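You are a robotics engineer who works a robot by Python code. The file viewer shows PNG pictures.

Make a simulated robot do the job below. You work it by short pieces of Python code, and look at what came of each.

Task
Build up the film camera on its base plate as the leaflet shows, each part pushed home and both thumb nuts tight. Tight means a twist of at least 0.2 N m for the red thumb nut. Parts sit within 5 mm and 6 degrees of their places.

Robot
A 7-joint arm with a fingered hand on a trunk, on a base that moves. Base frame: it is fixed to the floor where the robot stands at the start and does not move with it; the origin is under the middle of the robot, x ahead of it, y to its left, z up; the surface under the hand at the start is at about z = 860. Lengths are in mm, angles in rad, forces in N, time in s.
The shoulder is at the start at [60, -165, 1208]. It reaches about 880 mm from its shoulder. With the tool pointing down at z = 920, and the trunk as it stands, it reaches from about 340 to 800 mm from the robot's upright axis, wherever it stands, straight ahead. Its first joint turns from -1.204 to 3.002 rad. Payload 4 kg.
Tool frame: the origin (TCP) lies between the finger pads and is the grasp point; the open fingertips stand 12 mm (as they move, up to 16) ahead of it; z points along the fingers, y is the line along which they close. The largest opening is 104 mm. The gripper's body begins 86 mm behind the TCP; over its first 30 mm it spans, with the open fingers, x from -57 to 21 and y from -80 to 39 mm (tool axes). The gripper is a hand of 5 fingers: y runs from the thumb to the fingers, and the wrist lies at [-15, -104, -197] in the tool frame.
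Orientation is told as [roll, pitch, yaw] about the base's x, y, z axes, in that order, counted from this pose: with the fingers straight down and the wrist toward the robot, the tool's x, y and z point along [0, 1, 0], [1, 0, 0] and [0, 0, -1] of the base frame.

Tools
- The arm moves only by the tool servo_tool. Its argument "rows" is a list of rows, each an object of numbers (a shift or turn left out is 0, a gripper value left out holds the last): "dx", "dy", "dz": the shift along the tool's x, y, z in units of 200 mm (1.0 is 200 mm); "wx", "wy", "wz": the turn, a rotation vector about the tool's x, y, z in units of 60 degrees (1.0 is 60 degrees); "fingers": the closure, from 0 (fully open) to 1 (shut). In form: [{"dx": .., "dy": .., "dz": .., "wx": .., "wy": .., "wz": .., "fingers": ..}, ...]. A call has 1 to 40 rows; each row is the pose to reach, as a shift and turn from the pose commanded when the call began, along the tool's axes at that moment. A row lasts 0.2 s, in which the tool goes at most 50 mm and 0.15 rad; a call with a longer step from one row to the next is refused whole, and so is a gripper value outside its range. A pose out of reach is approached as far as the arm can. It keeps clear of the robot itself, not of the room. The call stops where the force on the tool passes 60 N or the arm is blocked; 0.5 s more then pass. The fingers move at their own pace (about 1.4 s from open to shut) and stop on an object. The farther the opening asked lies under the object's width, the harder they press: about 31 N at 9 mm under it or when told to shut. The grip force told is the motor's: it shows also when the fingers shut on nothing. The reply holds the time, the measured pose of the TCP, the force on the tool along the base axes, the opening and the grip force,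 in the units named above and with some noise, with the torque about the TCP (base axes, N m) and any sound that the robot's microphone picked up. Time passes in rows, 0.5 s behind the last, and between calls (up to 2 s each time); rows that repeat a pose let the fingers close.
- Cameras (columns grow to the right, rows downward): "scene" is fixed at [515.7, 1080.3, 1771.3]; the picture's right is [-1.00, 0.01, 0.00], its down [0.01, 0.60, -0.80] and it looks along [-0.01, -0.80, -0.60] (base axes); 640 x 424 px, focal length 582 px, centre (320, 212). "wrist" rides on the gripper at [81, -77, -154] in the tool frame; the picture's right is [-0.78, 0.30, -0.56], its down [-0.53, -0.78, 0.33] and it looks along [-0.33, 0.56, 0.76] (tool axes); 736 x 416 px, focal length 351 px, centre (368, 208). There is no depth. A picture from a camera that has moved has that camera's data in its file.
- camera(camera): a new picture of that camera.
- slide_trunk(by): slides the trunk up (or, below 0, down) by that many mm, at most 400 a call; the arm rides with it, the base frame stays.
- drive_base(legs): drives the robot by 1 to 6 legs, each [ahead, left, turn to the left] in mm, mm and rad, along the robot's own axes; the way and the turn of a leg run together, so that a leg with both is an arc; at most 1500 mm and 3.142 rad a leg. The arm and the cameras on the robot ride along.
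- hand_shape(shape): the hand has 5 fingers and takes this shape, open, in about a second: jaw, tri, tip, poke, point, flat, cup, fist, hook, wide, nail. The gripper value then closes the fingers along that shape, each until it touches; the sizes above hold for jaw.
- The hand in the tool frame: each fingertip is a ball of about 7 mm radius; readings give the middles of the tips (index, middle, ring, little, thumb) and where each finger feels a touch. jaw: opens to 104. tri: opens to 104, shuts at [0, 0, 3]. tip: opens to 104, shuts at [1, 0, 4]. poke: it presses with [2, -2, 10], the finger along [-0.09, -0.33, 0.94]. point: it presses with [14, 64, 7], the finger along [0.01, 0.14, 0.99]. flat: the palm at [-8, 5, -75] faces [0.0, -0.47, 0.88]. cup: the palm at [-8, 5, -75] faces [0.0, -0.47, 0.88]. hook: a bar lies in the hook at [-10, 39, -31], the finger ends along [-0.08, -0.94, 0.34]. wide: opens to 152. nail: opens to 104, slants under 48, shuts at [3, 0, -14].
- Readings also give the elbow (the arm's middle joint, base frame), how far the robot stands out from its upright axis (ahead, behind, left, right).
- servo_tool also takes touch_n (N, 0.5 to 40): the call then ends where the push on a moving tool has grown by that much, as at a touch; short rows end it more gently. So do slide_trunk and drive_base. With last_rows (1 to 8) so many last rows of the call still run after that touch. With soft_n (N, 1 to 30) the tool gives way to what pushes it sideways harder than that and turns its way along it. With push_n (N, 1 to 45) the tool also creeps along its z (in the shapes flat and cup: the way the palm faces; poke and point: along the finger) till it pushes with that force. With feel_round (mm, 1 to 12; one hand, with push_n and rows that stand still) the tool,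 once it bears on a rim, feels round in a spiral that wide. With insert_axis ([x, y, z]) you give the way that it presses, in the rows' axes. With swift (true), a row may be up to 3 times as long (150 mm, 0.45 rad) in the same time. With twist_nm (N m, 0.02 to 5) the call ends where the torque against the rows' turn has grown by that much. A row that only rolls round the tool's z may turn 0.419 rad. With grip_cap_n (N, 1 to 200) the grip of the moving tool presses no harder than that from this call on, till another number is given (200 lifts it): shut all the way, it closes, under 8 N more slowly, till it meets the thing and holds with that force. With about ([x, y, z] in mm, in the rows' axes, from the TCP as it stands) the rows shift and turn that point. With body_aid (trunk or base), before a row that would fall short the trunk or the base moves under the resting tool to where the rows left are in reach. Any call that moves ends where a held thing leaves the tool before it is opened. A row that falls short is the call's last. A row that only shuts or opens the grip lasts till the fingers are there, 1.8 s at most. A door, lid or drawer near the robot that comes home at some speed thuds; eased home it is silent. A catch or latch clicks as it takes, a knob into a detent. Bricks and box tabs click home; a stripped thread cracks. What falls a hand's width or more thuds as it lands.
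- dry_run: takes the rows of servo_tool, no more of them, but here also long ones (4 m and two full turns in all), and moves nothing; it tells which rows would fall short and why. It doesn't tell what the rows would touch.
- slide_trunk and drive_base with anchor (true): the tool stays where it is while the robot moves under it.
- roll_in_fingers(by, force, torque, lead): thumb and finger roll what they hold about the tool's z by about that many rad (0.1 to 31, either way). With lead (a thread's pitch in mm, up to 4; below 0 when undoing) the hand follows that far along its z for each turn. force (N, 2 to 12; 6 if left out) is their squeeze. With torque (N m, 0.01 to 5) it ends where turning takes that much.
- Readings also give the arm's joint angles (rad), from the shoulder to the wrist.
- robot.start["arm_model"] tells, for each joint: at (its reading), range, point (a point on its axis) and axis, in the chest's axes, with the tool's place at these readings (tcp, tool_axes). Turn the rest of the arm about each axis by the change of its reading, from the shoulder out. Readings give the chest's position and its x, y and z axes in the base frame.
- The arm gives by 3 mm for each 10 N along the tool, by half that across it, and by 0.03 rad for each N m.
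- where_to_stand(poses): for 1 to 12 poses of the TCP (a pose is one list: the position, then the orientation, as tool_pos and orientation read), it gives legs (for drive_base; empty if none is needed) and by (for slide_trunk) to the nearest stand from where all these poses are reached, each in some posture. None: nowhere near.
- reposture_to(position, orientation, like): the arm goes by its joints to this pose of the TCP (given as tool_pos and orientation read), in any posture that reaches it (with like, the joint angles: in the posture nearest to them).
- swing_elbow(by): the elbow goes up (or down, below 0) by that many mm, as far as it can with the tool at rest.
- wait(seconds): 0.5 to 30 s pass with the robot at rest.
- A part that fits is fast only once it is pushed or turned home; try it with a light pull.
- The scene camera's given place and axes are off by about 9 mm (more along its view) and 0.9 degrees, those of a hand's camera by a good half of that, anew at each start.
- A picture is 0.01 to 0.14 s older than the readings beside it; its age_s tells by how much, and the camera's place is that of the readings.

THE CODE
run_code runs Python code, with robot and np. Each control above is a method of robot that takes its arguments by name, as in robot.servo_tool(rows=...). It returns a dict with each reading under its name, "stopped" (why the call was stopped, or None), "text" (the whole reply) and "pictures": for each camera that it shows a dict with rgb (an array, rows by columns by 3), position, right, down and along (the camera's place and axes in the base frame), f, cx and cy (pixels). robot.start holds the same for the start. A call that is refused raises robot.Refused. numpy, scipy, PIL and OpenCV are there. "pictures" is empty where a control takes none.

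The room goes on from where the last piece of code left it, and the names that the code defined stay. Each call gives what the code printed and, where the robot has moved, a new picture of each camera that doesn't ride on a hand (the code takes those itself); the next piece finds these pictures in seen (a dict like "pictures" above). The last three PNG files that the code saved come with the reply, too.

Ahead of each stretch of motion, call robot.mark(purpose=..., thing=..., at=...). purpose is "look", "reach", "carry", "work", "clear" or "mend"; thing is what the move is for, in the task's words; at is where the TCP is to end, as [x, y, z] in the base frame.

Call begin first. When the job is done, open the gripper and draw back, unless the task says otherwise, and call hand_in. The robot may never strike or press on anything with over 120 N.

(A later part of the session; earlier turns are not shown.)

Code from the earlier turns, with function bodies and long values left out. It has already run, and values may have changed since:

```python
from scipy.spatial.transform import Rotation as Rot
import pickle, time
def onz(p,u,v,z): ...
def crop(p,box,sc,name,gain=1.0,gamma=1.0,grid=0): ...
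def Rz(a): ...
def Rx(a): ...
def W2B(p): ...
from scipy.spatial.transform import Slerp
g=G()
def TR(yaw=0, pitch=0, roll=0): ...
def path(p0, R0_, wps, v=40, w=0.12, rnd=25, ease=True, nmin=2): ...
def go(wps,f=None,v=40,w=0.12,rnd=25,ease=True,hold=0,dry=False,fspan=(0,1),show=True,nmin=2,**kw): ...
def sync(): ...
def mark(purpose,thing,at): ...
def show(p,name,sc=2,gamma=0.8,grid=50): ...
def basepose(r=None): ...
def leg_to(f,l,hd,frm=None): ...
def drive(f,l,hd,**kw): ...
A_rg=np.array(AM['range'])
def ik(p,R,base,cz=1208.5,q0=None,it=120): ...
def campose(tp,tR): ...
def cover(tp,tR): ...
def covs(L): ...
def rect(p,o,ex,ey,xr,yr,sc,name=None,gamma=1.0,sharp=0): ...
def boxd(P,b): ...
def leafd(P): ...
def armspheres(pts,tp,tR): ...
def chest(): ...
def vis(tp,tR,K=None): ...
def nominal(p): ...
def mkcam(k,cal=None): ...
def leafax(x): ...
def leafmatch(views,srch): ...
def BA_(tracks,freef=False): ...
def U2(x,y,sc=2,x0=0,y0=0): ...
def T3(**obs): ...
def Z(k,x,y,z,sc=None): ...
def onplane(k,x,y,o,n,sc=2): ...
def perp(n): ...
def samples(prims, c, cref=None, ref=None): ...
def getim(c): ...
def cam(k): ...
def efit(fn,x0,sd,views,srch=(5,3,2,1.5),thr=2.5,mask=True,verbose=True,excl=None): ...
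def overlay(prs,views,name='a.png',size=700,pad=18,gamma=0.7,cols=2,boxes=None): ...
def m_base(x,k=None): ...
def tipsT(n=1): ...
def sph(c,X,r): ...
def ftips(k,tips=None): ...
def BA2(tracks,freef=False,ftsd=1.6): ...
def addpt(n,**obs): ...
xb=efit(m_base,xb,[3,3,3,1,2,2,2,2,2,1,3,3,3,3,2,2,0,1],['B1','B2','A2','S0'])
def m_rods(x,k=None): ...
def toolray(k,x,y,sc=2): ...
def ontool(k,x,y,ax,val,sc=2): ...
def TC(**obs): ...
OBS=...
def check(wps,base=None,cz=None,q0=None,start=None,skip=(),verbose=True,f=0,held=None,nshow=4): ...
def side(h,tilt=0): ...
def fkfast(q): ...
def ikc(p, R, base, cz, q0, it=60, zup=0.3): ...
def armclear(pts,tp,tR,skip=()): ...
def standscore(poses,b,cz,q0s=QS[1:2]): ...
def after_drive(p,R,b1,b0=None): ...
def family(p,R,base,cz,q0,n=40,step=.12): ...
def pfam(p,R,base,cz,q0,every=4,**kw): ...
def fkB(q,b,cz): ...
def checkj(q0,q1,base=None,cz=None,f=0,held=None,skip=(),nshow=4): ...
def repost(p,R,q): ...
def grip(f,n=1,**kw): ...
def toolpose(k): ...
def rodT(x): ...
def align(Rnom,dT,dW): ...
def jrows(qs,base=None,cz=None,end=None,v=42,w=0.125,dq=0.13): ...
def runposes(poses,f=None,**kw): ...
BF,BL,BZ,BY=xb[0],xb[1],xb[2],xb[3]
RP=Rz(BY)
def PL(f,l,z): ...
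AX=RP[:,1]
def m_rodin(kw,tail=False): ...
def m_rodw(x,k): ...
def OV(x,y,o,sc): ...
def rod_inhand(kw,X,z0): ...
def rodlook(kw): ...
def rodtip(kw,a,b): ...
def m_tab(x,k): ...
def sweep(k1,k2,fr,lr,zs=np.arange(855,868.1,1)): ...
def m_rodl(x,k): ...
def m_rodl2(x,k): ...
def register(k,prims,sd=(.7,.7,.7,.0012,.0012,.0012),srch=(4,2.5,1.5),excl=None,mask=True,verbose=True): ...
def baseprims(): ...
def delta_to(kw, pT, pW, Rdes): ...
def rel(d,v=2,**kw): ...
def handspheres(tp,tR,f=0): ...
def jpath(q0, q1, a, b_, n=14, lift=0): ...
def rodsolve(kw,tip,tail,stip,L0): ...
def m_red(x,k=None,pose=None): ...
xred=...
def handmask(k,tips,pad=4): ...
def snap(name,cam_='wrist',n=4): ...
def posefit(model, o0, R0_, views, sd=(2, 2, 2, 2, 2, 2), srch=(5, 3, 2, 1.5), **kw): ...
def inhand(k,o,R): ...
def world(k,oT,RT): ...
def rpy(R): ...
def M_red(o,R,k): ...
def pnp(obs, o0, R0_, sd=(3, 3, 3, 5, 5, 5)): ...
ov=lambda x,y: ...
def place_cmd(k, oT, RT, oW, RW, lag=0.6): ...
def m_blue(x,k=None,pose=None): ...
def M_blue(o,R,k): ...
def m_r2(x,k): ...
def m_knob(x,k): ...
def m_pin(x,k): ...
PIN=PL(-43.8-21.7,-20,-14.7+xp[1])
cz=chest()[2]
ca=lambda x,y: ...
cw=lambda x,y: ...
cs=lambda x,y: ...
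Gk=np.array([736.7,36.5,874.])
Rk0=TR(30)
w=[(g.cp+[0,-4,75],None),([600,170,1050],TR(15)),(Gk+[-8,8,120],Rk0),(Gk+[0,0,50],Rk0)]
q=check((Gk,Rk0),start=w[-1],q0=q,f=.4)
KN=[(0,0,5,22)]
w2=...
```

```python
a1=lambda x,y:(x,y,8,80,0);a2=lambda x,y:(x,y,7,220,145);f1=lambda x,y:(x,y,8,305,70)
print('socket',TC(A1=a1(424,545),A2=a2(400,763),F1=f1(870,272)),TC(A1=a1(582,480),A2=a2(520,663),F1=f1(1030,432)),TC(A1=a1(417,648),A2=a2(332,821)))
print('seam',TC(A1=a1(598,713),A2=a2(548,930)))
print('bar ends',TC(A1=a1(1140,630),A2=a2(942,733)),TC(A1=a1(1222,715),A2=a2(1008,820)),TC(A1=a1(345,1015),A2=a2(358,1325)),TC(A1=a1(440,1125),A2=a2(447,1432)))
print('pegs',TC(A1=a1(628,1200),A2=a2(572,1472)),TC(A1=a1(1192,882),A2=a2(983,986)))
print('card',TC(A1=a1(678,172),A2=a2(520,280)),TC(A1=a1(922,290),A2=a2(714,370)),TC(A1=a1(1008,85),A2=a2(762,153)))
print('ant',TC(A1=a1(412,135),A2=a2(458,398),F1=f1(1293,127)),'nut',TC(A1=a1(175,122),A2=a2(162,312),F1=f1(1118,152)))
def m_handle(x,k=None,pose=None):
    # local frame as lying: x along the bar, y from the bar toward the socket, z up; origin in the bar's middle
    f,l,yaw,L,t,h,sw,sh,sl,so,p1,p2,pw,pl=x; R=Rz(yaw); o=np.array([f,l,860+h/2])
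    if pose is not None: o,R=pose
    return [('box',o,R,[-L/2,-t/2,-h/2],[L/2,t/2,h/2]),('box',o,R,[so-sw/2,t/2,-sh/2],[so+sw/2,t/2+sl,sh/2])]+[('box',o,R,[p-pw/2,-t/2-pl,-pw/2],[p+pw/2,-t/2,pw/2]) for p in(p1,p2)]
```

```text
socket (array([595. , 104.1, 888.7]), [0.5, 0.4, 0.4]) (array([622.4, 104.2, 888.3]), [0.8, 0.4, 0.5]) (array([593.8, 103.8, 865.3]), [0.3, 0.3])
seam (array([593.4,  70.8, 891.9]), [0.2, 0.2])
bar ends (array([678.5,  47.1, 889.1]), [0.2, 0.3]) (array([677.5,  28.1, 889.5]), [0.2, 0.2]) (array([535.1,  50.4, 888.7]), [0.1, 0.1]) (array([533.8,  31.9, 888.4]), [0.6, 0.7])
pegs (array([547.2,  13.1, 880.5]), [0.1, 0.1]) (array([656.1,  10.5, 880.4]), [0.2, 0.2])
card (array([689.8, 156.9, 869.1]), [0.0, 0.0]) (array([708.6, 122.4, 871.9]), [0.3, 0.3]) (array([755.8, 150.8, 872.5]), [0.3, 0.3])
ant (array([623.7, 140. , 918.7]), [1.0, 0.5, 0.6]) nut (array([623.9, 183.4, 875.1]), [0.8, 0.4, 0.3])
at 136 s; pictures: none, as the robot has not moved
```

```python
OBS['handle']=([532,10,860],[680,52,890]); OBS['socket']=([593,50,860],[623,105,890]); OBS['card']=([688,120,860],[757,188,871]); OBS['ant2']=([617,133,860],[631,147,920])
def simpath(wps,start,base,cz,q0):
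    poses,_,_=path(np.array(start[0],float),start[1],wps,35,0.11); q=np.array(q0,float); mm=9; cl=(999,''); 
    for tp,tR in poses:
        q,e,pts=ik(tp,tR,base,cz,q,25); mm=min(mm,np.minimum(q-A_rg[:,0],A_rg[:,1]-q).min()-10*e)
        S=armspheres(pts,tp,tR)[:18]; cl=min(cl,min((round((boxd(S[:,:3],bx)-S[:,3]).min()),k) for k,bx in OBS.items() if not k.startswith('leaf2')))
    return q,round(float(mm),2),cl,pts
Rk0=TR(0); A=(np.array([520,230,1030.]),TR(0)); qA=check([(g.cp+[0,-4,75],None),A],verbose=False)
def knobway(rl,Rk0):
    Rk=Rx(rl)@TR(0,90); S=Slerp([0,1],Rot.from_matrix([Rk0,Rk])); M=lambda t:S(t).as_matrix()
    return [(Gk+[-5,5,110],Rk0),([620,130,1070],M(.25)),([480,210,1070],M(.65)),([390,270,1010],M(.95)),(PIN+[-50,0,0],Rk),(PIN+[-15,0,0],Rk)]
t0=time.time()
for ST in([-90,150,10],[-40,170,8],[-60,220,8],[-60,220,-5],[-90,120,20],[-20,260,0]):
    s=after_drive(*A,ST); q,m,cl,_=simpath([(Gk+[-8,8,120],Rk0),(Gk,Rk0)],s,ST,cz,qA); out=[ST,m,cl]
    for rl in(0,-40,-80):
        q2,m2,cl2,pts=simpath(knobway(rl,Rk0),(Gk,Rk0),ST,cz,q); out+=['\n    ',rl,m2,cl2,q2.round(2),pts[3].round()]
    print(*out)
print(time.time()-t0)
```

```text
[-90, 150, 10] 0.35 (37, 'matte') 
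     0 0.02 (46, 'matte') [ 0.87  0.16 -1.92  1.42 -1.24 -1.98  1.87] [ 253.   13. 1004.] 
     -40 0.02 (46, 'matte') [ 1.28  0.13 -2.42  1.69 -0.85 -1.96  1.46] [ 316.   29. 1115.] 
     -80 0.06 (46, 'matte') [ 1.51  0.15 -2.5   1.93 -0.59 -1.66  0.96] [ 334.   24. 1191.]
[-40, 170, 8] 0.64 (37, 'matte') 
     0 0.02 (19, 'body') [ 0.77  0.19 -1.9   1.55 -1.41 -1.98  1.75] [275.   4. 981.] 
     -40 0.02 (18, 'body') [ 1.17  0.18 -2.36  1.81 -1.04 -1.97  1.3 ] [ 350.   14. 1084.] 
     -80 0.03 (46, 'matte') [ 1.48  0.1  -2.54  2.05 -0.62 -1.8   0.9 ] [ 377.   43. 1180.]
[-60, 220, 8] 0.63 (37, 'matte') 
     0 0.02 (43, 'body') [ 0.81  0.33 -1.92  1.63 -1.39 -1.98  1.82] [263.  10. 996.] 
     -40 0.05 (32, 'body') [ 1.2   0.33 -2.38  1.85 -1.11 -1.93  1.36] [ 330.   14. 1095.] 
     -80 0.1 (46, 'matte') [ 1.41  0.39 -2.46  2.09 -0.85 -1.62  0.82] [ 346.   -5. 1161.]
[-60, 220, -5] -0.08 (40, 'matte') 
     0 0.02 (47, 'matte') [ 0.92  0.09 -2.1   1.53 -1.26 -1.98  1.91] [ 247.   17. 1013.] 
     -40 0.04 (47, 'matte') [ 1.24  0.09 -2.43  1.76 -1.04 -1.86  1.44] [ 299.   10. 1104.] 
     -80 0.04 (47, 'matte') [ 1.46  0.13 -2.48  2.   -0.78 -1.55  0.9 ] [ 316.   -5. 1176.]
[-90, 120, 20] 0.63 (37, 'matte') 
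     0 0.02 (30, 'body') [ 0.79  0.25 -1.77  1.44 -1.31 -1.98  1.8 ] [265.   7. 991.] 
     -40 0.02 (33, 'body') [ 1.21  0.28 -2.3   1.71 -0.91 -1.96  1.37] [ 334.   19. 1098.] 
     -80 0.06 (46, 'matte') [ 1.5   0.24 -2.5   1.96 -0.54 -1.74  0.95] [ 355.   38. 1190.]
[-20, 260, 0] 0.64 (37, 'matte') 
     0 0.02 (38, 'body') [ 0.8   0.32 -2.01  1.72 -1.47 -1.98  1.8 ] [268.   9. 993.] 
     -40 0.08 (26, 'body') [ 1.13  0.35 -2.37  1.93 -1.28 -1.86  1.3 ] [ 326.   -5. 1077.] 
     -80 0.03 (46, 'matte') [ 1.35  0.41 -2.46  2.16 -0.98 -1.57  0.75] [ 345.  -23. 1142.]
1.7794933319091797
at 136 s; pictures: none, as the robot has not moved
```

```python
mark('clear','blue lens support',[520,230,1030]); sync()
go((g.cp-AX*2,None),f=0.0,hold=1,ease=False,nmin=2)
mark('reach','focus knob',Gk)
go([(g.cp+[0,-3,70],None),A],v=36)
drive(-55,215,8)
w=[(Gk+[-10,8,120],Rk0),(Gk+[0,0,55],Rk0)]; check(w+[(Gk,Rk0)],f=.42)
go(w,f=.42,fspan=(0,.6),v=40); snap('K1'); show(g.pics['K1'],'b.png'); print(g.q.round(2))
def m_knob(x,k): return [('cyl',[x[0],x[1],860],[x[0],x[1],x[2]],x[3]),('circ',[x[0],x[1],x[5]],[0,0,1],x[4])]
xk=efit(m_knob,[736.7,36.5,875.5,22,19.5,878.5],[2,2,1,1,1,1],['A1','A2','S0','K1'],srch=(2,1.5,1.5))
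overlay(lambda k:m_knob(xk,k),['K1'],size=700,pad=25)
```

```text
t 141.9 p [497.  269.8 919. ] rpy [ 0.8  0.6 -0.8] F [1.  1.4 0.4] T [ 0.04 -0.03 -0.02] open 97.5 grip 0.1 | stop: None
    joints allow a turn about the tool's z of: [1.92, -0.873] | stops so far: 1
t 143.6 p [ 518.   232.5 1029.7] rpy [0.5 0.3 0.1] F [ 0.3 -0.3  0.6] T [ 0.05 -0.02  0.  ] open 97.5 grip 0.1 | stop: None
    joints allow a turn about the tool's z of: [2.094, -3.665] | stops so far: 1
t 145.5 p [ 533.5  142.9 1028.4] rpy [0.5 0.3 0.5] F [-0.5 -0.4  0.2] T [0.01 0.01 0.01] open 97.5 grip 0.0 | stop: None
    stops so far: 1
base [-55.4 212.1   8. ]
ik err 0.000 margin (0.62, 4) q [ 1.39  0.56 -1.79  0.76  1.37 -0.65  0.54] elbow [ 339.  -59. 1172.]
    arm [('matte', 24, 22, 0.94), ('handle', 55, 22, 0.94), ('wall', 63, 22, 0.81), ('mbar', 66, 22, 0.94)]
    hand [('table', 2, 0, 0.94), ('handle', 8, 54, 0.94), ('wall', 15, 5, 0.81), ('matte', 24, 48, 0.94)]
t 148.7 p [734.7  36.9 928.7] rpy [0.2 0.  0.1] F [0.6 0.3 0.1] T [-0.02 -0.03  0.  ] open 60.2 grip 0.0 | stop: None
    joints allow a turn about the tool's z of: [1.047, -0.698] | stops so far: 1
[ 1.52  0.63 -1.81  0.94  1.33 -0.76  0.63]
fit [737.06, 36.31, 875.61, 21.89, 19.89, 878.67] 
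 +- [0.17, 0.15, 0.36, 0.11, 0.12, 0.33] {'A1': 153, 'A2': 153, 'S0': 159, 'K1': 142} rms 0.78
at 149 s; pictures: scene, b.png, a.png
```

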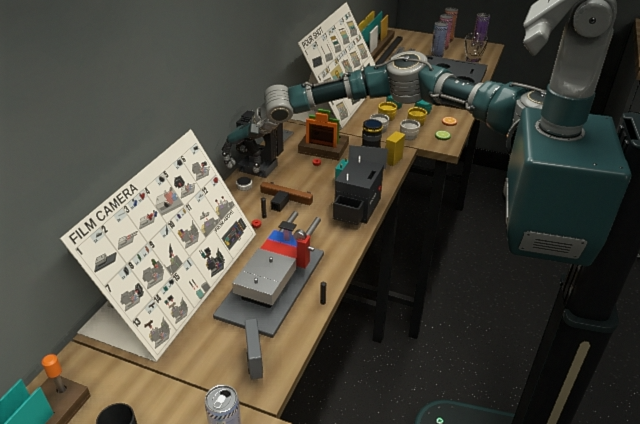

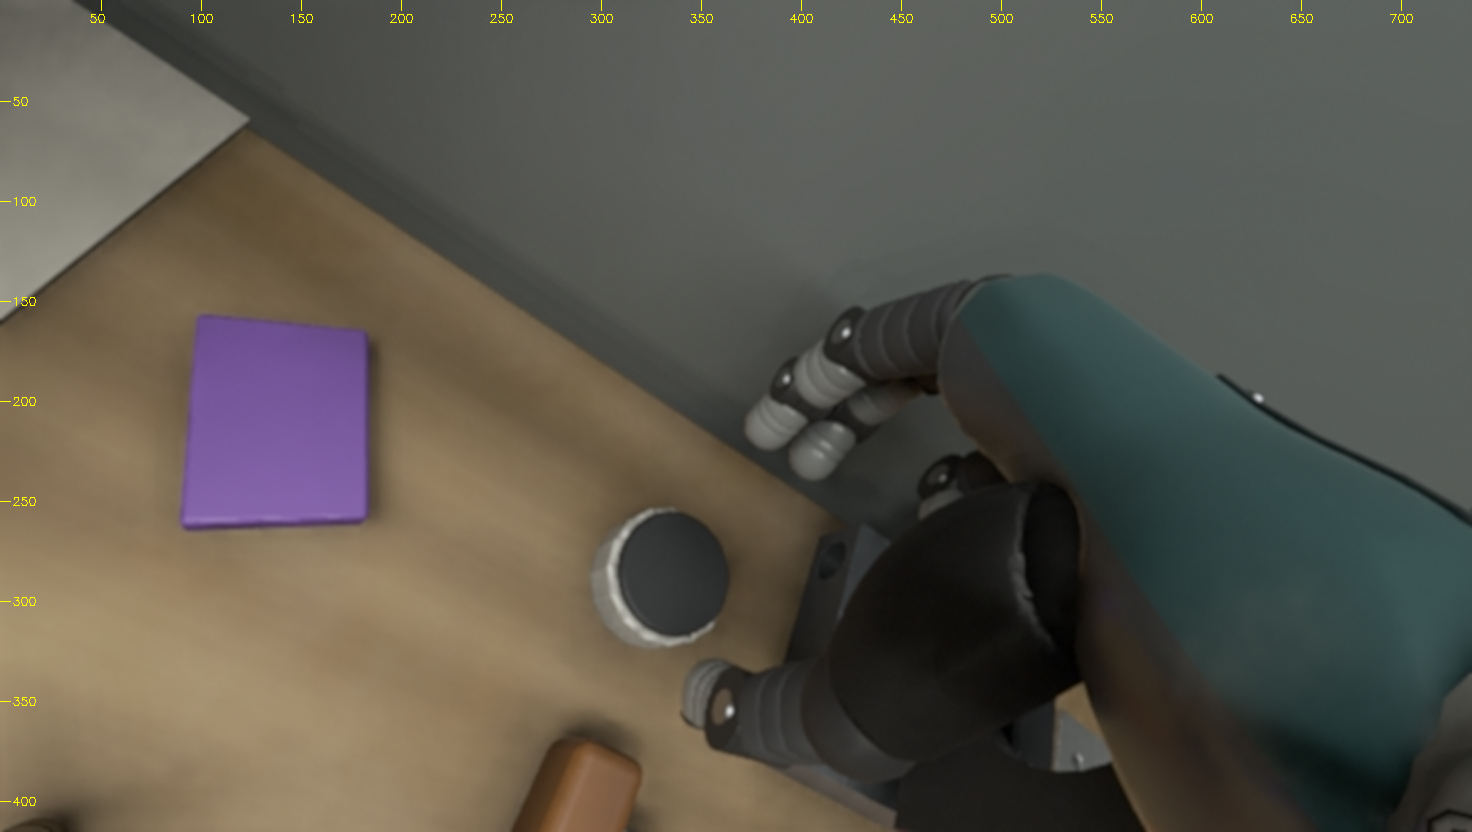

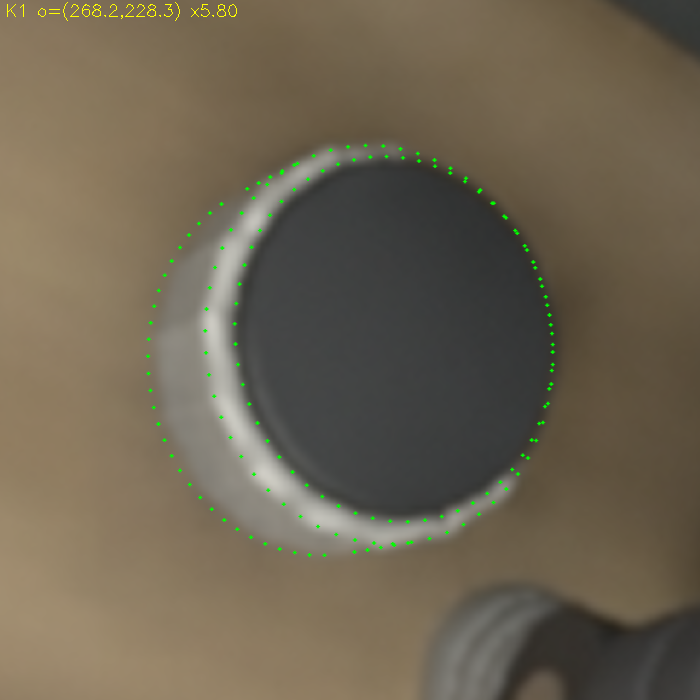

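```python
Gk=np.array([xk[0],xk[1],873.3]); tp,tR=toolpose('K1'); g.cp=g.cp+0.6*(tp-g.cp)
go((Gk,Rk0),v=18)
r=grip(1.0,grip_cap_n=16); print(r['fingertips'])
kT=g.R.T@(np.array([xk[0],xk[1],860.])-g.p); print(kT)
for rl in(-40,-60,-80):
    W=knobway(rl,Rk0)[:-1]; check(W,f=.6,held=KN); go(W,dry=True,v=42,w=.125)
```

```text
t 150.2 p [738.9  36.5 873.9] rpy [0.2 0.  0.1] F [-0.4 -0.2  0.5] T [0.   0.02 0.02] open 60.2 grip 0.1 | stop: None
    joints allow a turn about the tool's z of: [0.873, -0.524] | stops so far: 1
t 151.7 p [739.   36.2 874.1] rpy [0.2 0.  0.1] F [-0.3  0.4  0.2] T [ 0.02  0.03 -0.03] open 34.6 grip 15.9 | stop: None
    mean force: [0.37, 0.1, -0.12] | touch: [[9.2, 18.7, 3.8], [-6.2, 19.1, 3.3], -, -, [0.7, -22.5, 3.2]] | joints allow a turn about the tool's z of: [0.873, -0.524] | stops so far: 1
[[9.8, 23.2, 4.1], [-9.1, 22.8, 4.6], [-24.6, -7.7, -57.1], [-35.7, -8.1, -63.3], [-0.4, -27.1, 2.8]]
[ 0.06938565 -1.98455277 14.10039034]
ik err 0.000 margin (0.05, 6) q [ 1.12  0.32 -2.35  1.92 -1.2  -1.96  1.23] elbow [ 324.    8. 1070.]
    arm [('matte', 24, 22, 0.0), ('body', 36, 9, 0.97), ('wall', 63, 22, 0.0), ('table', 64, 22, 0.97)]
    hand [('table', 12, 0, 0.0), ('wall', 17, 5, 0.0), ('handle', 17, 53, 0.0), ('matte', 24, 48, 0.0)]
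    held [('table', -3, 0, 0.0), ('tower', 18, 0, 0.87), ('handle', 35, 0, 0.03), ('ant1', 36, 0, 0.97)]
20 rows: every row is in reach
fingertips at the last pose, as now bent (base frame): [[484.0, 153.0, 966.0], [478.0, 140.0, 977.0], [410.0, 134.0, 964.0], [401.0, 128.0, 970.0], [468.0, 117.0, 933.0]]
ik err 0.000 margin (0.13, 4) q [ 1.24  0.34 -2.42  2.04 -1.06 -1.84  0.98] elbow [ 339.    3. 1105.]
    arm [('matte', 24, 22, 0.0), ('body', 44, 9, 0.97), ('wall', 63, 22, 0.0), ('handle', 66, 22, 0.0)]
    hand [('table', 12, 0, 0.0), ('wall', 17, 5, 0.0), ('handle', 17, 53, 0.0), ('matte', 24, 48, 0.0)]
    held [('table', -3, 0, 0.0), ('tower', 18, 0, 0.88), ('handle', 35, 0, 0.03), ('ant1', 36, 0, 0.97)]
21 rows: every row is in reach
fingertips at the last pose, as now bent (base frame): [[485.0, 156.0, 957.0], [481.0, 147.0, 972.0], [412.0, 139.0, 971.0], [404.0, 135.0, 980.0], [465.0, 111.0, 940.0]]
ik err 0.000 margin (0.1, 4) q [ 1.35  0.35 -2.45  2.16 -0.86 -1.72  0.72] elbow [ 350.    2. 1139.]
    arm [('matte', 24, 22, 0.0), ('wall', 63, 22, 0.0), ('body', 66, 9, 0.97), ('handle', 66, 22, 0.0)]
    hand [('table', 12, 0, 0.0), ('wall', 17, 5, 0.0), ('handle', 17, 53, 0.0), ('ant1', 24, 2, 0.97)]
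    held [('table', -3, 0, 0.0), ('tower', 18, 0, 0.88), ('handle', 35, 0, 0.03), ('ant1', 36, 0, 0.97)]
22 rows: every row is in reach
fingertips at the last pose, as now bent (base frame): [[485.0, 156.0, 948.0], [483.0, 152.0, 966.0], [415.0, 146.0, 977.0], [408.0, 145.0, 987.0], [464.0, 108.0, 949.0]]
at 152 s; pictures: scene
```

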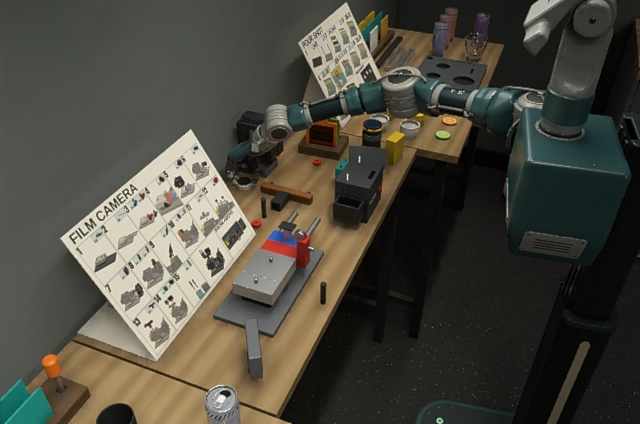

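```python
mark('carry','focus knob',PIN+[-14,0,0])
W=knobway(-60,Rk0)[:-1]; W[3]=([375,265,1015],W[3][1])
go(W[:3],v=42,w=.125); print(g.q.round(2),W2B(g.last['elbow']).round(),g.last.get('touch'))
check(W[3:]+[(PIN+[-15,0,0],W[-1][1])],f=.6,held=KN);
```

```text
t 155.8 p [ 481.8  209.8 1069.8] rpy [-51.3 -36.2  51.4] F [-0.5  0.7 -0.3] T [-0.03  0.02  0.03] open 32.9 grip 16.0 | stop: None
    touch: [[8.3, 20.0, 4.3], [-5.3, 18.0, 3.6], -, -, [0.2, -21.6, 2.8]] | joints allow a turn about the tool's z of: [2.269, -4.887] | stops so far: 1
[ 1.66  0.73 -2.09  2.37 -0.25 -1.58  1.25] [ 318. -120. 1234.] [[8.3, 20.0, 4.3], [-5.3, 18.0, 3.6], None, None, [0.2, -21.6, 2.8]]
ik err 0.000 margin (0.12, 4) q [ 1.3   0.34 -2.43  1.98 -1.   -1.79  1.08] elbow [ 346.    3. 1125.]
    arm [('body', 44, 9, 0.85), ('table', 55, 22, 0.92), ('ant1', 71, 22, 0.92), ('studs', 78, 9, 0.92)]
    hand [('tower', 4, 13, 0.92), ('redP', 26, 52, 0.92), ('block', 27, 0, 0.92), ('ant1', 32, 9, 0.92)]
    held [('tower', -12, 0, 0.92), ('block', 15, 0, 0.92), ('redP', 17, 0, 0.92), ('rodN', 26, 0, 0.92)]
at 156 s; pictures: scene
```

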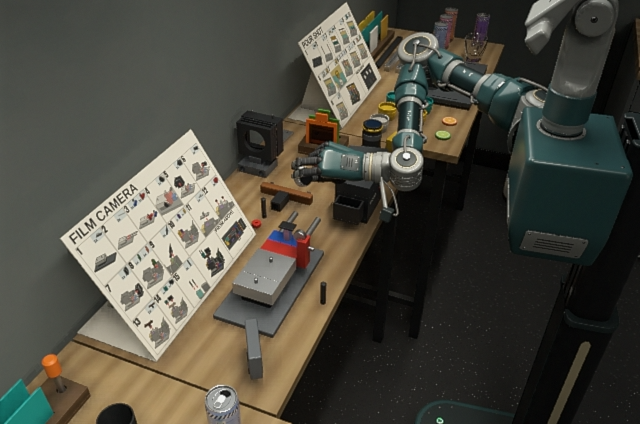

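```python
Rk=W[-1][1]; Pk=PIN+[-36-14,0,1]-Rk@[0,-2,0]
go([W[3],(Pk,Rk)],v=36,w=.11); print(g.q.round(2),W2B(g.last['elbow']).round(),g.last.get('touch'))
snap('K2'); snap('K2s','scene',12); show(g.pics['K2'],'b.png')
def M_knob(o,R,k): return [('cyl',o,o+R[:,2]*15.6,21.9),('circ',o+R[:,2]*18.7,R[:,2],19.9)]
def M_tower(o,R,k): return m_red(xred,k,(o,R))[1:2]+[('cyl',o+R@[-65.5,0,pz_],o+R@[-79,0,pz_],5)]
pz_=38.5; OR=PL(0,-20,-14.7)
RkT=TR(0).T   # knob axes in the tool
o,R=world('K2',kT,RkT)
overlay(lambda k:M_knob(o,R,k)+M_tower(OR,RP,k),['K2','K2s'],size=850)
```

```text
t 158.1 p [383.1 309.3 955.2] rpy [-90.1 -29.9  90.1] F [ 0.2 -0.3 -0.7] T [-0.04  0.02 -0.02] open 32.8 grip 16.7 | stop: None
    touch: [[9.1, 19.2, 4.0], [-5.8, 18.0, 4.3], -, -, [0.5, -20.8, 3.2]] | joints allow a turn about the tool's z of: [2.618, -3.142] | stops so far: 1
[ 1.01  0.5  -2.13  2.05 -1.22 -1.57  0.83] [ 301.  -53. 1048.] [[9.1, 19.2, 4.0], [-5.8, 18.0, 4.3], None, None, [0.5, -20.8, 3.2]]
at 158 s; pictures: scene, b.png, a.png
```

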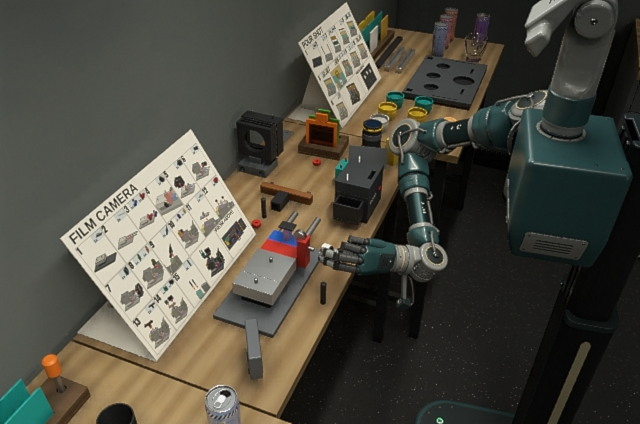

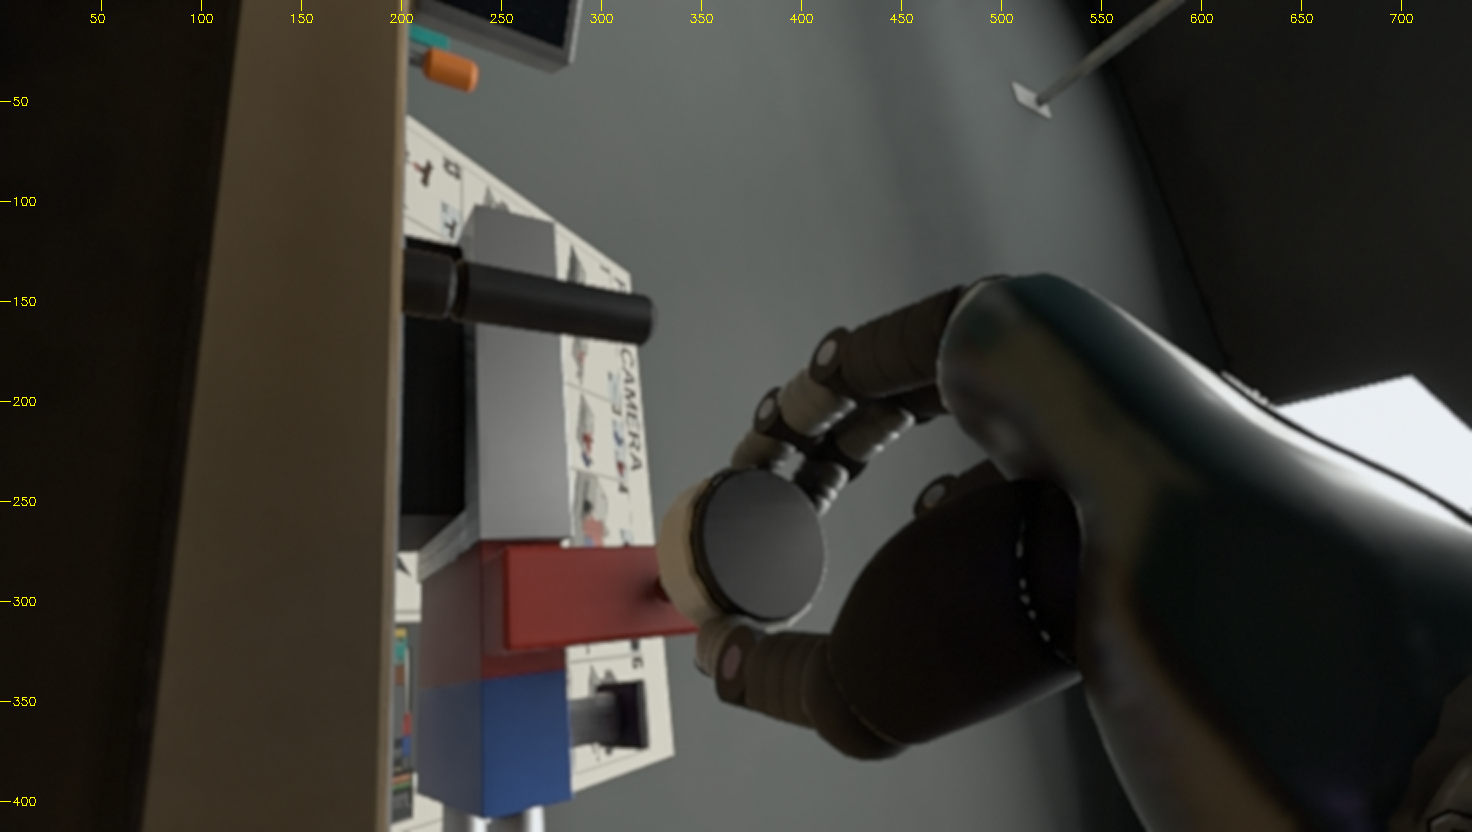

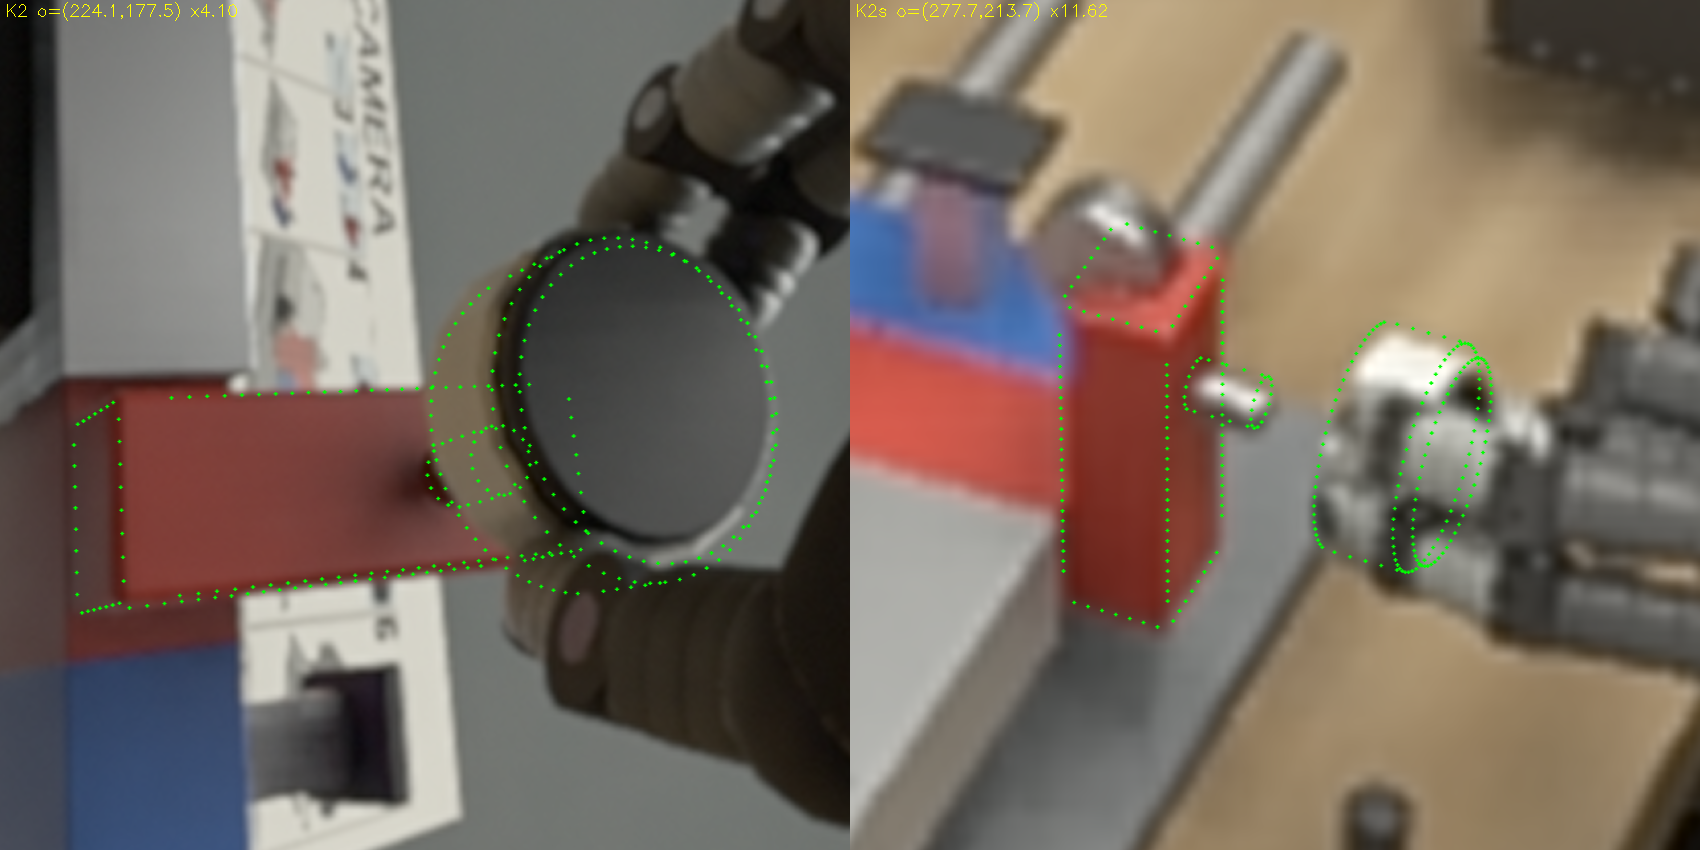

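```python
register('K2',m_base(xb)[:1]+[m_red(xred,'K2',(OR,RP))[1]])
g.pics['K2']['mask']=handmask('K2',g.pics['K2']['tips'],pad=0)*0
def M_knob(o,R,k):
    if g.pics[k]['cam']=='wrist': return [('circ',o+R[:,2]*18.7,R[:,2],19.7),('cyl',o,o+R[:,2]*15.6,21.9)]
    return [('cyl',o,o+R[:,2]*15.6,21.9)]
o,R=world('K2',kT+[0,1.8,0],RkT)
o,R=posefit(M_knob,o,R,['K2'],sd=(1.5,1,1,.01,2,2),srch=(3,2,1.5),thr=2)
kT2,RT2=inhand('K2',o,R); print(kT2,R[:,2])
overlay(lambda k:M_knob(o,R,k),['K2','K2s'],size=800)
```

```text
registered K2 [-0.47 -0.2  -0.52] [-0.09  0.01  0.02]
fit [0.84, 0.43, -0.91, 0.0, 2.02, -0.49] 
 +- [0.71, 0.27, 0.59, 0.02, 0.59, 0.8] {'K2': 150} rms 0.76
[ 1.07495661 -0.26254097 14.94435778] [-0.99938095  0.00852596  0.03413238]
at 158 s; pictures: a.png
```

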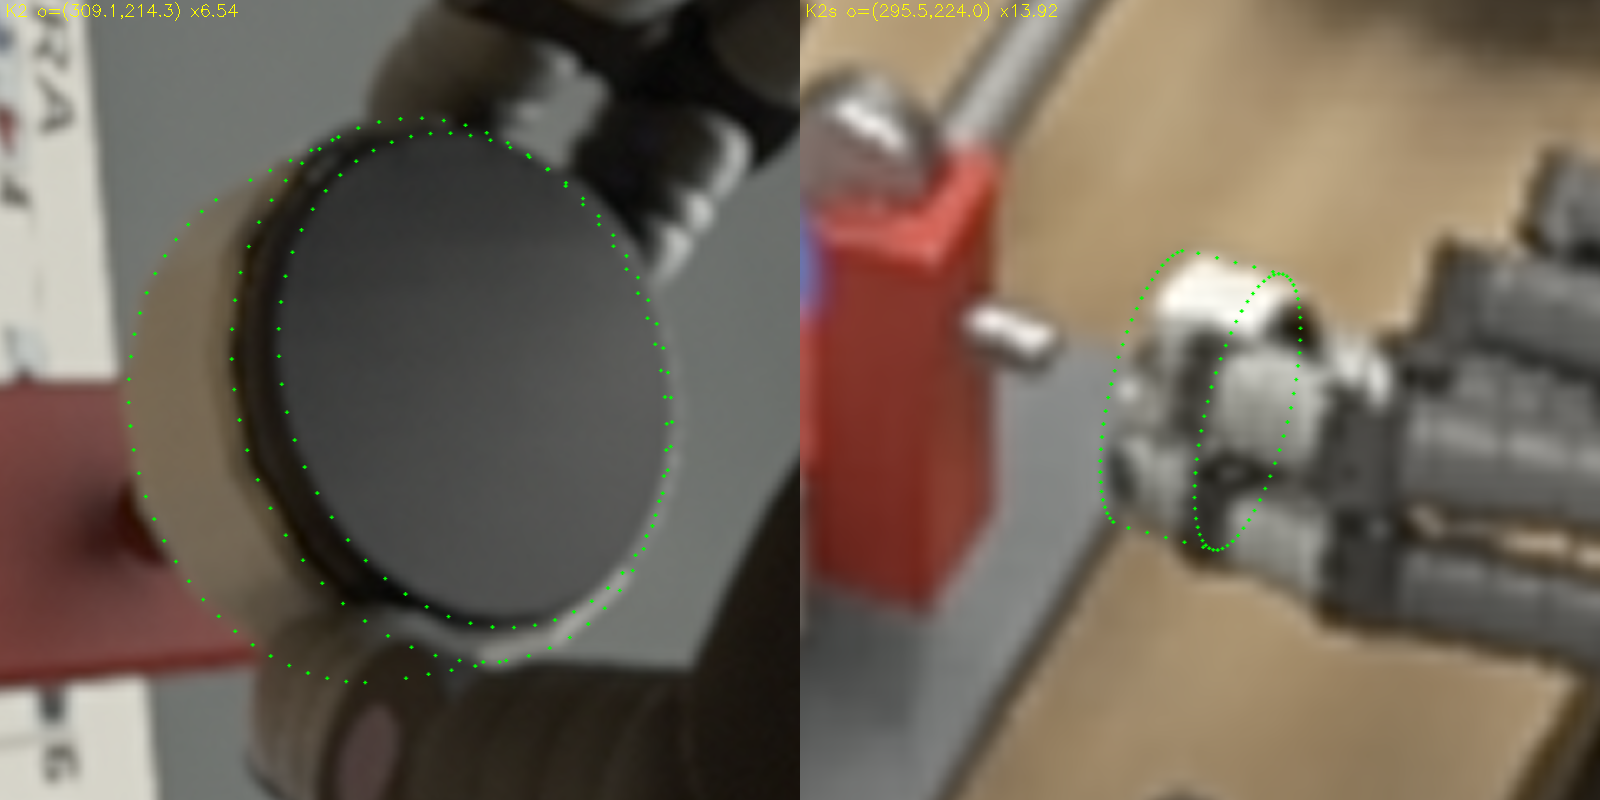

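```python
PIN=PL(-65.5,-20,-14.7+37.5); kT=np.array([0.7,-0.3,14.5]); tp,tR=toolpose('K2'); print(tp+tR@kT-PIN,g.cp-tp)
FX=RP[:,0]
Pc=PIN-FX*17-Rk@kT+0.6*(g.cp-tp)
mark('work','focus knob',PIN-FX*14.5)
go([(Pc-FX*6,Rk),(Pc,Rk),(Pc+FX*22,Rk)],v=4,rnd=2,ease=False,touch_n=5); print((g.p+g.R@kT-PIN).round(1),g.last.get('touch'))
```

```text
[-33.83753746   3.31583659   0.6541896 ] [-1.66163997 -1.49540149  0.10157218]
t 160.8 p [418.1 304.1 953.8] rpy [-89.8 -30.1  90. ] F [-3.8 -0.4 -0.3] T [0.03 0.01 0.01] open 33.2 grip 15.7 | stop: stopped in row 10: the force on the tool changed by as much as was asked; the commanded pose now lies on the row's line, as far along as the tool got
    touch: [[9.6, 19.7, 4.1], [-6.5, 17.8, 4.2], -, -, [0.0, -21.4, 3.8]] | joints allow a turn about the tool's z of: [2.618, -3.316] | heard: snap | stops so far: 1 | stopped in row 10: the force on the tool changed by as much as was asked; the commanded pose now lies on the row's line, as far along as the tool got
[ 0.5 -1.3  0.1] [[9.6, 19.7, 4.1], [-6.5, 17.8, 4.2], None, None, [0.0, -21.4, 3.8]]
at 161 s; pictures: scene
```

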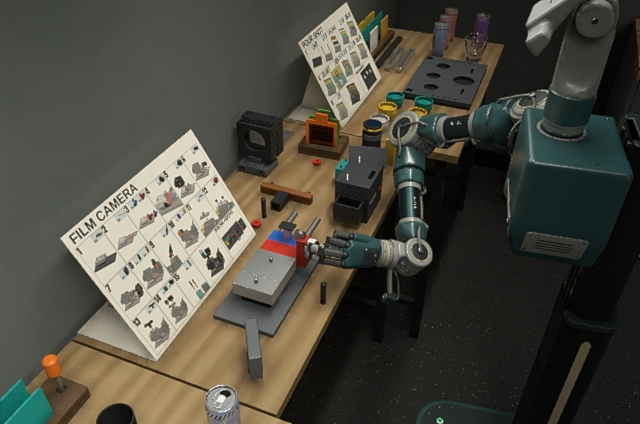

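```python
def m_body(x,k=None,pose=None):
    # local: x=f, y=l, origin in the middle of the top face
    f,l,yaw,w,L,h,pw,pl,pz1,pz0,sx,s1,s2=x[:13]; R=Rz(yaw); o=np.array([f,l,860+h])
    if pose is not None: o,R=pose
    return [('box',o,R,[-w/2,-L/2,-h],[w/2,L/2,0]),('box',o,R,[-pw/2,L/2,pz0],[pw/2,L/2+pl,pz1])]+[('sil',o+R@[sx,s,0],o+R@[sx,s,18],2.6) for s in(s1,s2)]
xbd=efit(m_body,[416.5,3,0,88,120,110,66,38,-40,-92,18,-44,44],[3,3,2,2,2,2,2,2,2,3,2,2,3],['K2s','F1','U2','F3'],srch=(4,3,2,1.5),thr=2)
overlay(lambda k:m_body(xbd,k),['K2s','F1','U2','F3'],size=650,gamma=.55)
Gy=np.array([xbd[0],xbd[1]+2,962.]); Ry_=TR(xbd[2]); OBS['knob']=([413,283,930],[432,328,976])
w=[(g.p+[-55,0,5],None),([370,250,1040],Rot.from_matrix([Rk,Rk,Rk,Rk,Ry_]).mean().as_matrix()),([440,120,1120],Rot.from_matrix([Rk,Ry_]).mean().as_matrix()),(Gy+[10,10,110],Ry_),(Gy+[0,0,50],Ry_)]
sync(); q=check(w,f=0.,skip=('knob','tower')); q=check((Gy,Ry_),start=w[-1],q0=q,skip=('body','studs'))
Py=PL(0,62,110-8); check([(Gy+[10,0,140],Ry_),([500,200,1150],Ry_),(Py+[0,0,70],TR(BY)),(Py,TR(BY))],start=(Gy,Ry_),q0=q,skip=('body','studs'))
go(w+[(Gy,Ry_)],dry=True)
```

```text
fit [416.58, 4.72, 0.05, 89.83, 119.44, 109.82, 68.25, 36.38, -41.84, -90.96, 18.26, -46.57, 41.78] 
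 +- [0.12, 0.09, 0.08, 0.34, 0.18, 0.49, 0.24, 0.16, 0.59, 0.73, 0.61, 2.86, 0.99] {'K2s': 417, 'F1': 87, 'U2': 27, 'F3': 72} rms 0.54
ik err 0.261 margin (0.02, 4) q [ 1.37  1.48 -1.42  2.34  0.96 -1.21  1.1 ] elbow [ 121. -265. 1219.]
    arm [('body', 46, 9, 0.0), ('table', 62, 22, 0.0), ('ant1', 78, 22, 0.0), ('pocket', 82, 9, 0.0)]
    hand [('body', 31, 0, 0.97), ('studs', 31, 0, 0.97), ('redP', 35, 52, 0.0), ('ant1', 37, 6, 0.0)]
ik err 0.000 margin (0.18, 4) q [ 1.27  1.47 -1.5   2.31  0.79 -1.11  1.19] elbow [ 125. -264. 1211.]
    arm [('pocket', 118, 22, 0.75), ('teal', 157, 22, 0.75), ('flag', 171, 22, 0.75), ('table', 172, 22, 0.75)]
    hand [('pocket', 49, 0, 0.75), ('teal', 67, 13, 0.75), ('handle', 80, 0, 0.75), ('table', 90, 0, 0.75)]
ik err 0.000 margin (0.19, 4) q [ 1.53  0.22 -1.5   1.63  0.89 -1.6   1.52] elbow [ 366.   54. 1211.]
    arm [('tower', 117, 22, 0.96), ('pocket', 127, 22, 0.0), ('knob', 133, 22, 0.96), ('post', 158, 22, 0.96)]
    hand [('pocket', 55, 0, 0.0), ('tower', 68, 52, 0.96), ('knob', 72, 52, 0.96), ('teal', 73, 13, 0.0)]
22 rows: would fall short: row 6, 7, 8, 9, 10, 11, 12, 13, 14, 15, 16, 17, 18, 19, 20, 21, 22 (row 6: joint 4 at its end (1 is at the shoulder); short by 14.0 mm and 0.052 rad; another posture of the arm reaches the last pose; with body_aid the robot looks for a place from which the rows are in reach)
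fingertips at the last pose, as now bent (base frame): [[413.0, -155.0, 960.0], [405.0, -171.0, 960.0], [375.0, -176.0, 1029.0], [369.0, -186.0, 1035.0], [364.0, -144.0, 961.0]]
at 161 s; pictures: scene, a.png
```

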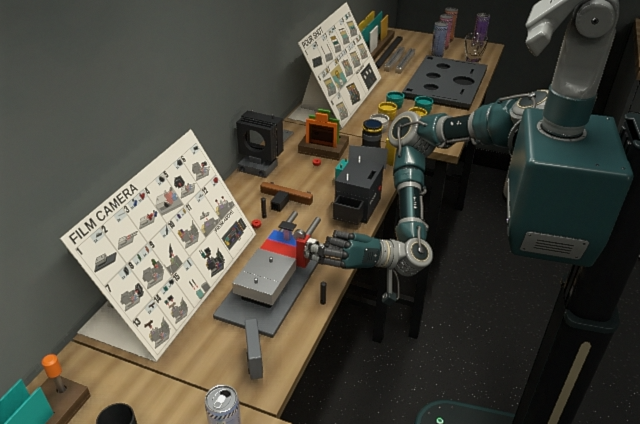

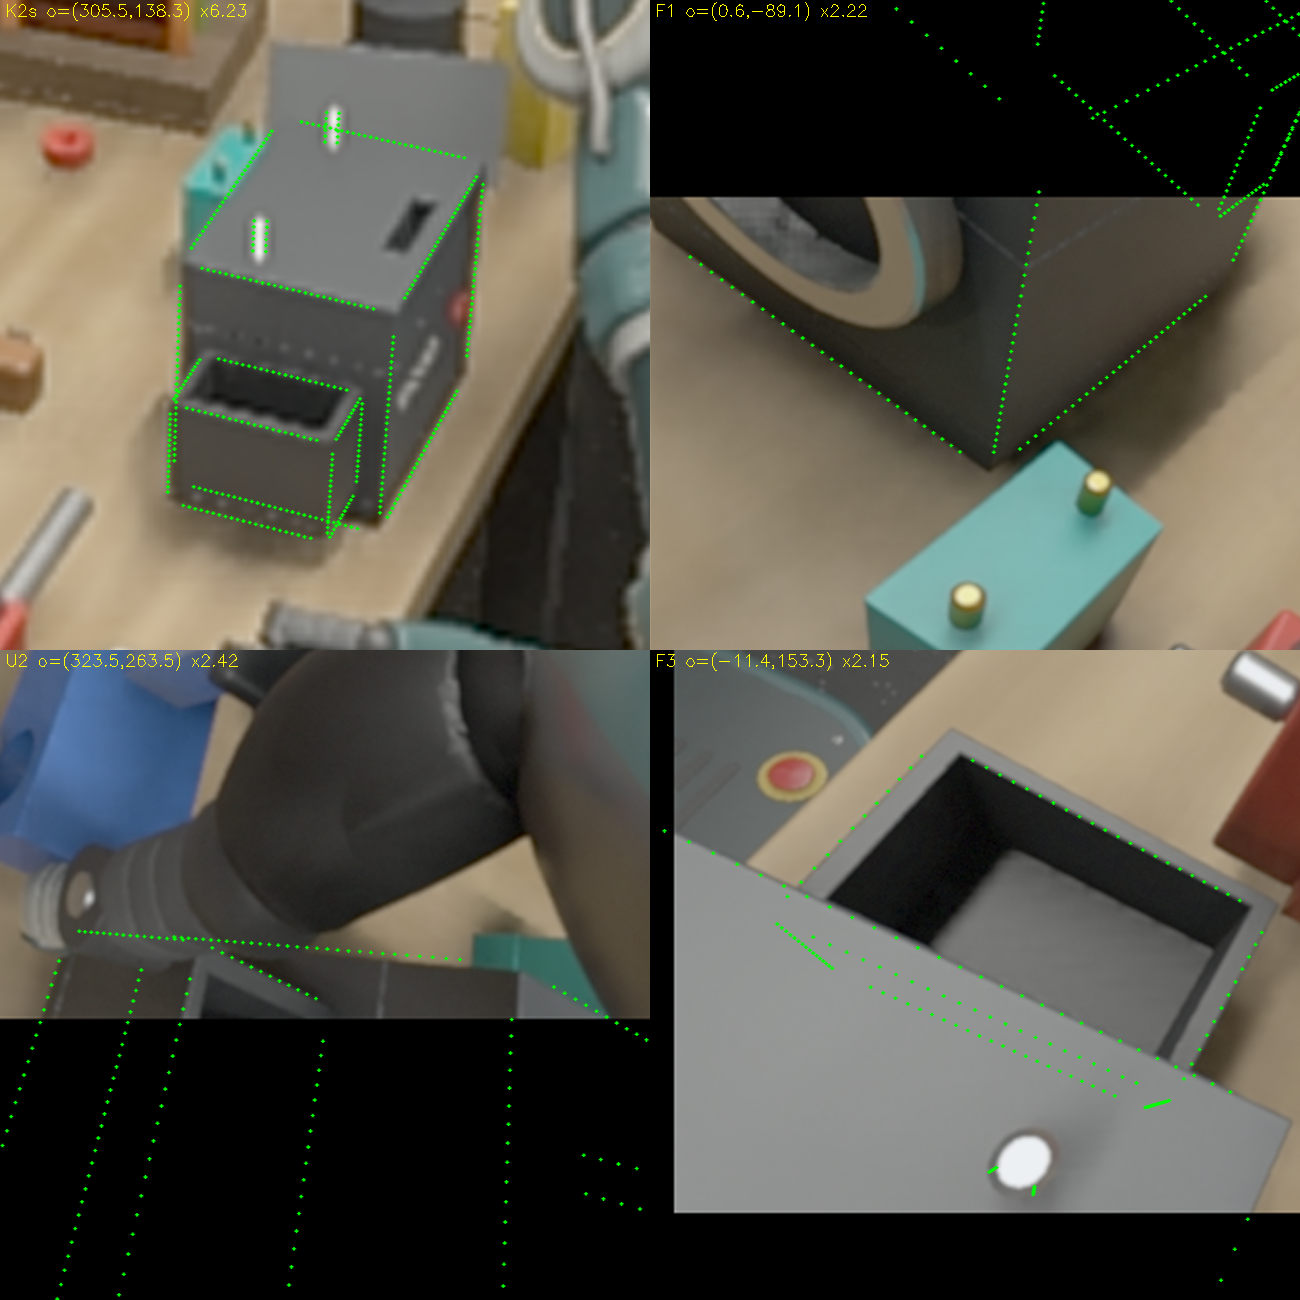

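```python
S_=Slerp([0,1],Rot.from_matrix([Ry_,Rk])); M=lambda t:S_(t).as_matrix()
w=[(g.p+[-45,0,5],None),([385,275,1020],M(.93)),([500,215,1070],M(.6)),([540,110,1070],M(.2)),(Gy+[45,10,70],Ry_),(Gy+[3,0,42],Ry_)]
q=check(w,f=0.,skip=('knob','tower')); q=check((Gy,Ry_),start=w[-1],q0=q,skip=('body','studs'))
BODY=[(x,y,z,12) for x in(-50,0,50) for y in(-33,33) for z in(4,90)]+[(85,y,z,10) for y in(-24,24) for z in (45,75)]+[(-62,0,40,12)]
wc=[(Gy+[3,0,25],Ry_),(Gy+[70,10,90],Ry_),([530,140,1110],Ry_),([515,330,1115],TR(BY)),(Py+[0,0,55],TR(BY)),(Py+[0,0,18],TR(BY))]
check(wc,start=(Gy,Ry_),q0=q,skip=('body','studs','pocket'),held=BODY,nshow=6)
go(w+[(Gy,Ry_)]+wc,dry=True)
```

```text
ik err 0.000 margin (0.15, 4) q [ 1.28  1.48 -1.35  2.33  0.93 -1.2   1.11] elbow [ 123. -264. 1215.]
    arm [('body', 46, 9, 0.0), ('table', 62, 22, 0.0), ('ant1', 78, 22, 0.0), ('pocket', 82, 9, 0.0)]
    hand [('body', 24, 52, 0.97), ('studs', 31, 0, 0.97), ('redP', 35, 52, 0.0), ('ant1', 37, 6, 0.0)]
ik err 0.000 margin (0.19, 4) q [ 1.19  1.47 -1.42  2.31  0.79 -1.12  1.18] elbow [ 125. -264. 1208.]
    arm [('pocket', 118, 22, 0.75), ('teal', 157, 22, 0.75), ('flag', 171, 22, 0.75), ('table', 172, 22, 0.75)]
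    hand [('pocket', 49, 0, 0.75), ('teal', 67, 13, 0.75), ('handle', 80, 0, 0.75), ('table', 90, 0, 0.75)]
ik err 0.000 margin (0.2, 4) q [ 1.51  0.22 -1.43  1.63  0.87 -1.66  1.47] elbow [ 366.   56. 1207.]
    arm [('tower', 135, 22, 0.96), ('knob', 151, 22, 0.96), ('teal', 165, 22, 0.0), ('post', 174, 22, 0.96), ('flag', 179, 22, 0.0), ('block', 179, 22, 0.96)]
    hand [('teal', 73, 13, 0.0), ('tower', 78, 52, 0.96), ('knob', 85, 52, 0.96), ('handle', 88, 0, 0.0), ('block', 98, 13, 0.96), ('table', 101, 0, 0.0)]
    held [('tower', -1, 1, 0.83), ('block', 7, 1, 0.96), ('table', 11, 1, 0.0), ('teal', 17, 3, 0.08), ('knob', 22, 1, 0.96), ('redP', 22, 3, 0.96)]
35 rows: every row is in reach
fingertips at the last pose, as now bent (base frame): [[635.0, 165.0, 1047.0], [627.0, 149.0, 1047.0], [597.0, 144.0, 1116.0], [591.0, 134.0, 1122.0], [586.0, 176.0, 1048.0]]
at 161 s; pictures: scene
```

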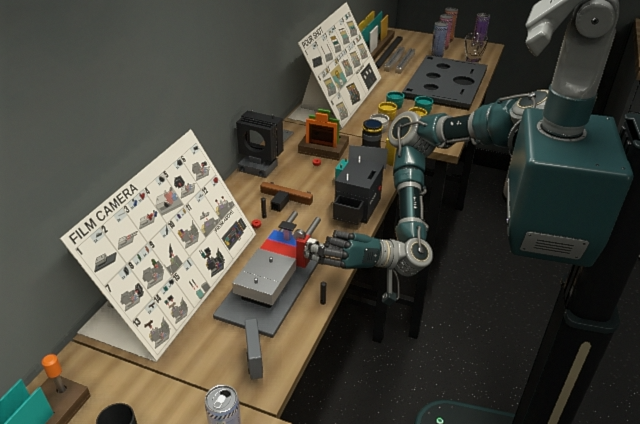

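```python
mark('clear','focus knob',w[0][0]); grip(0.42)
mark('reach','camera body',Gy)
go(w,f=0.0,fspan=(.15,.6),v=42,w=.125); print(g.q.round(2),W2B(g.last['elbow']).round())
snap('Y1'); snap('Y1s','scene',8); show(g.pics['Y1'],'b.png',gamma=.6)
xbd=efit(m_body,xbd,[2,2,1,1,1,1,1,1,1,1,1,2,2],['K2s','F1','F3','Y1'],srch=(3,2,1.5),thr=2)
overlay(lambda k:m_body(xbd,k),['Y1'],size=900,gamma=.55)
crop(g.pics['Y1s'],(250,205,340,300),10,'c.png',gamma=.7)
```

```text
t 162.5 p [420.7 306.  955. ] rpy [-89.9 -30.1  89.9] F [ 0.6  1.1 -0.2] T [0.01 0.04 0.  ] open 61.2 grip 0.0 | stop: None
    mean force: [-1.11, 0.27, -0.3] | joints allow a turn about the tool's z of: [2.618, -3.316] | stops so far: 1
t 167.2 p [ 422.4    6.3 1005.1] rpy [-0.2 -0.4 -0.1] F [ 0.6 -0.3 -0.3] T [ 0.01 -0.03  0.02] open 101.5 grip 0.0 | stop: None
    joints allow a turn about the tool's z of: [1.745, -4.014] | stops so far: 1
[ 1.17  1.45 -1.23  2.35  0.91 -1.25  1.13] [ 129. -270. 1205.]
fit [416.84, 4.75, -0.06, 89.55, 119.51, 109.73, 68.97, 36.41, -41.74, -90.76, 18.14, -49.72, 42.15] 
 +- [0.08, 0.08, 0.07, 0.16, 0.17, 0.29, 0.35, 0.17, 0.51, 0.93, 0.21, 1.11, 0.26] {'K2s': 415, 'F1': 85, 'F3': 77, 'Y1': 208} rms 0.62
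at 167 s; pictures: scene, b.png, a.png, c.png
```

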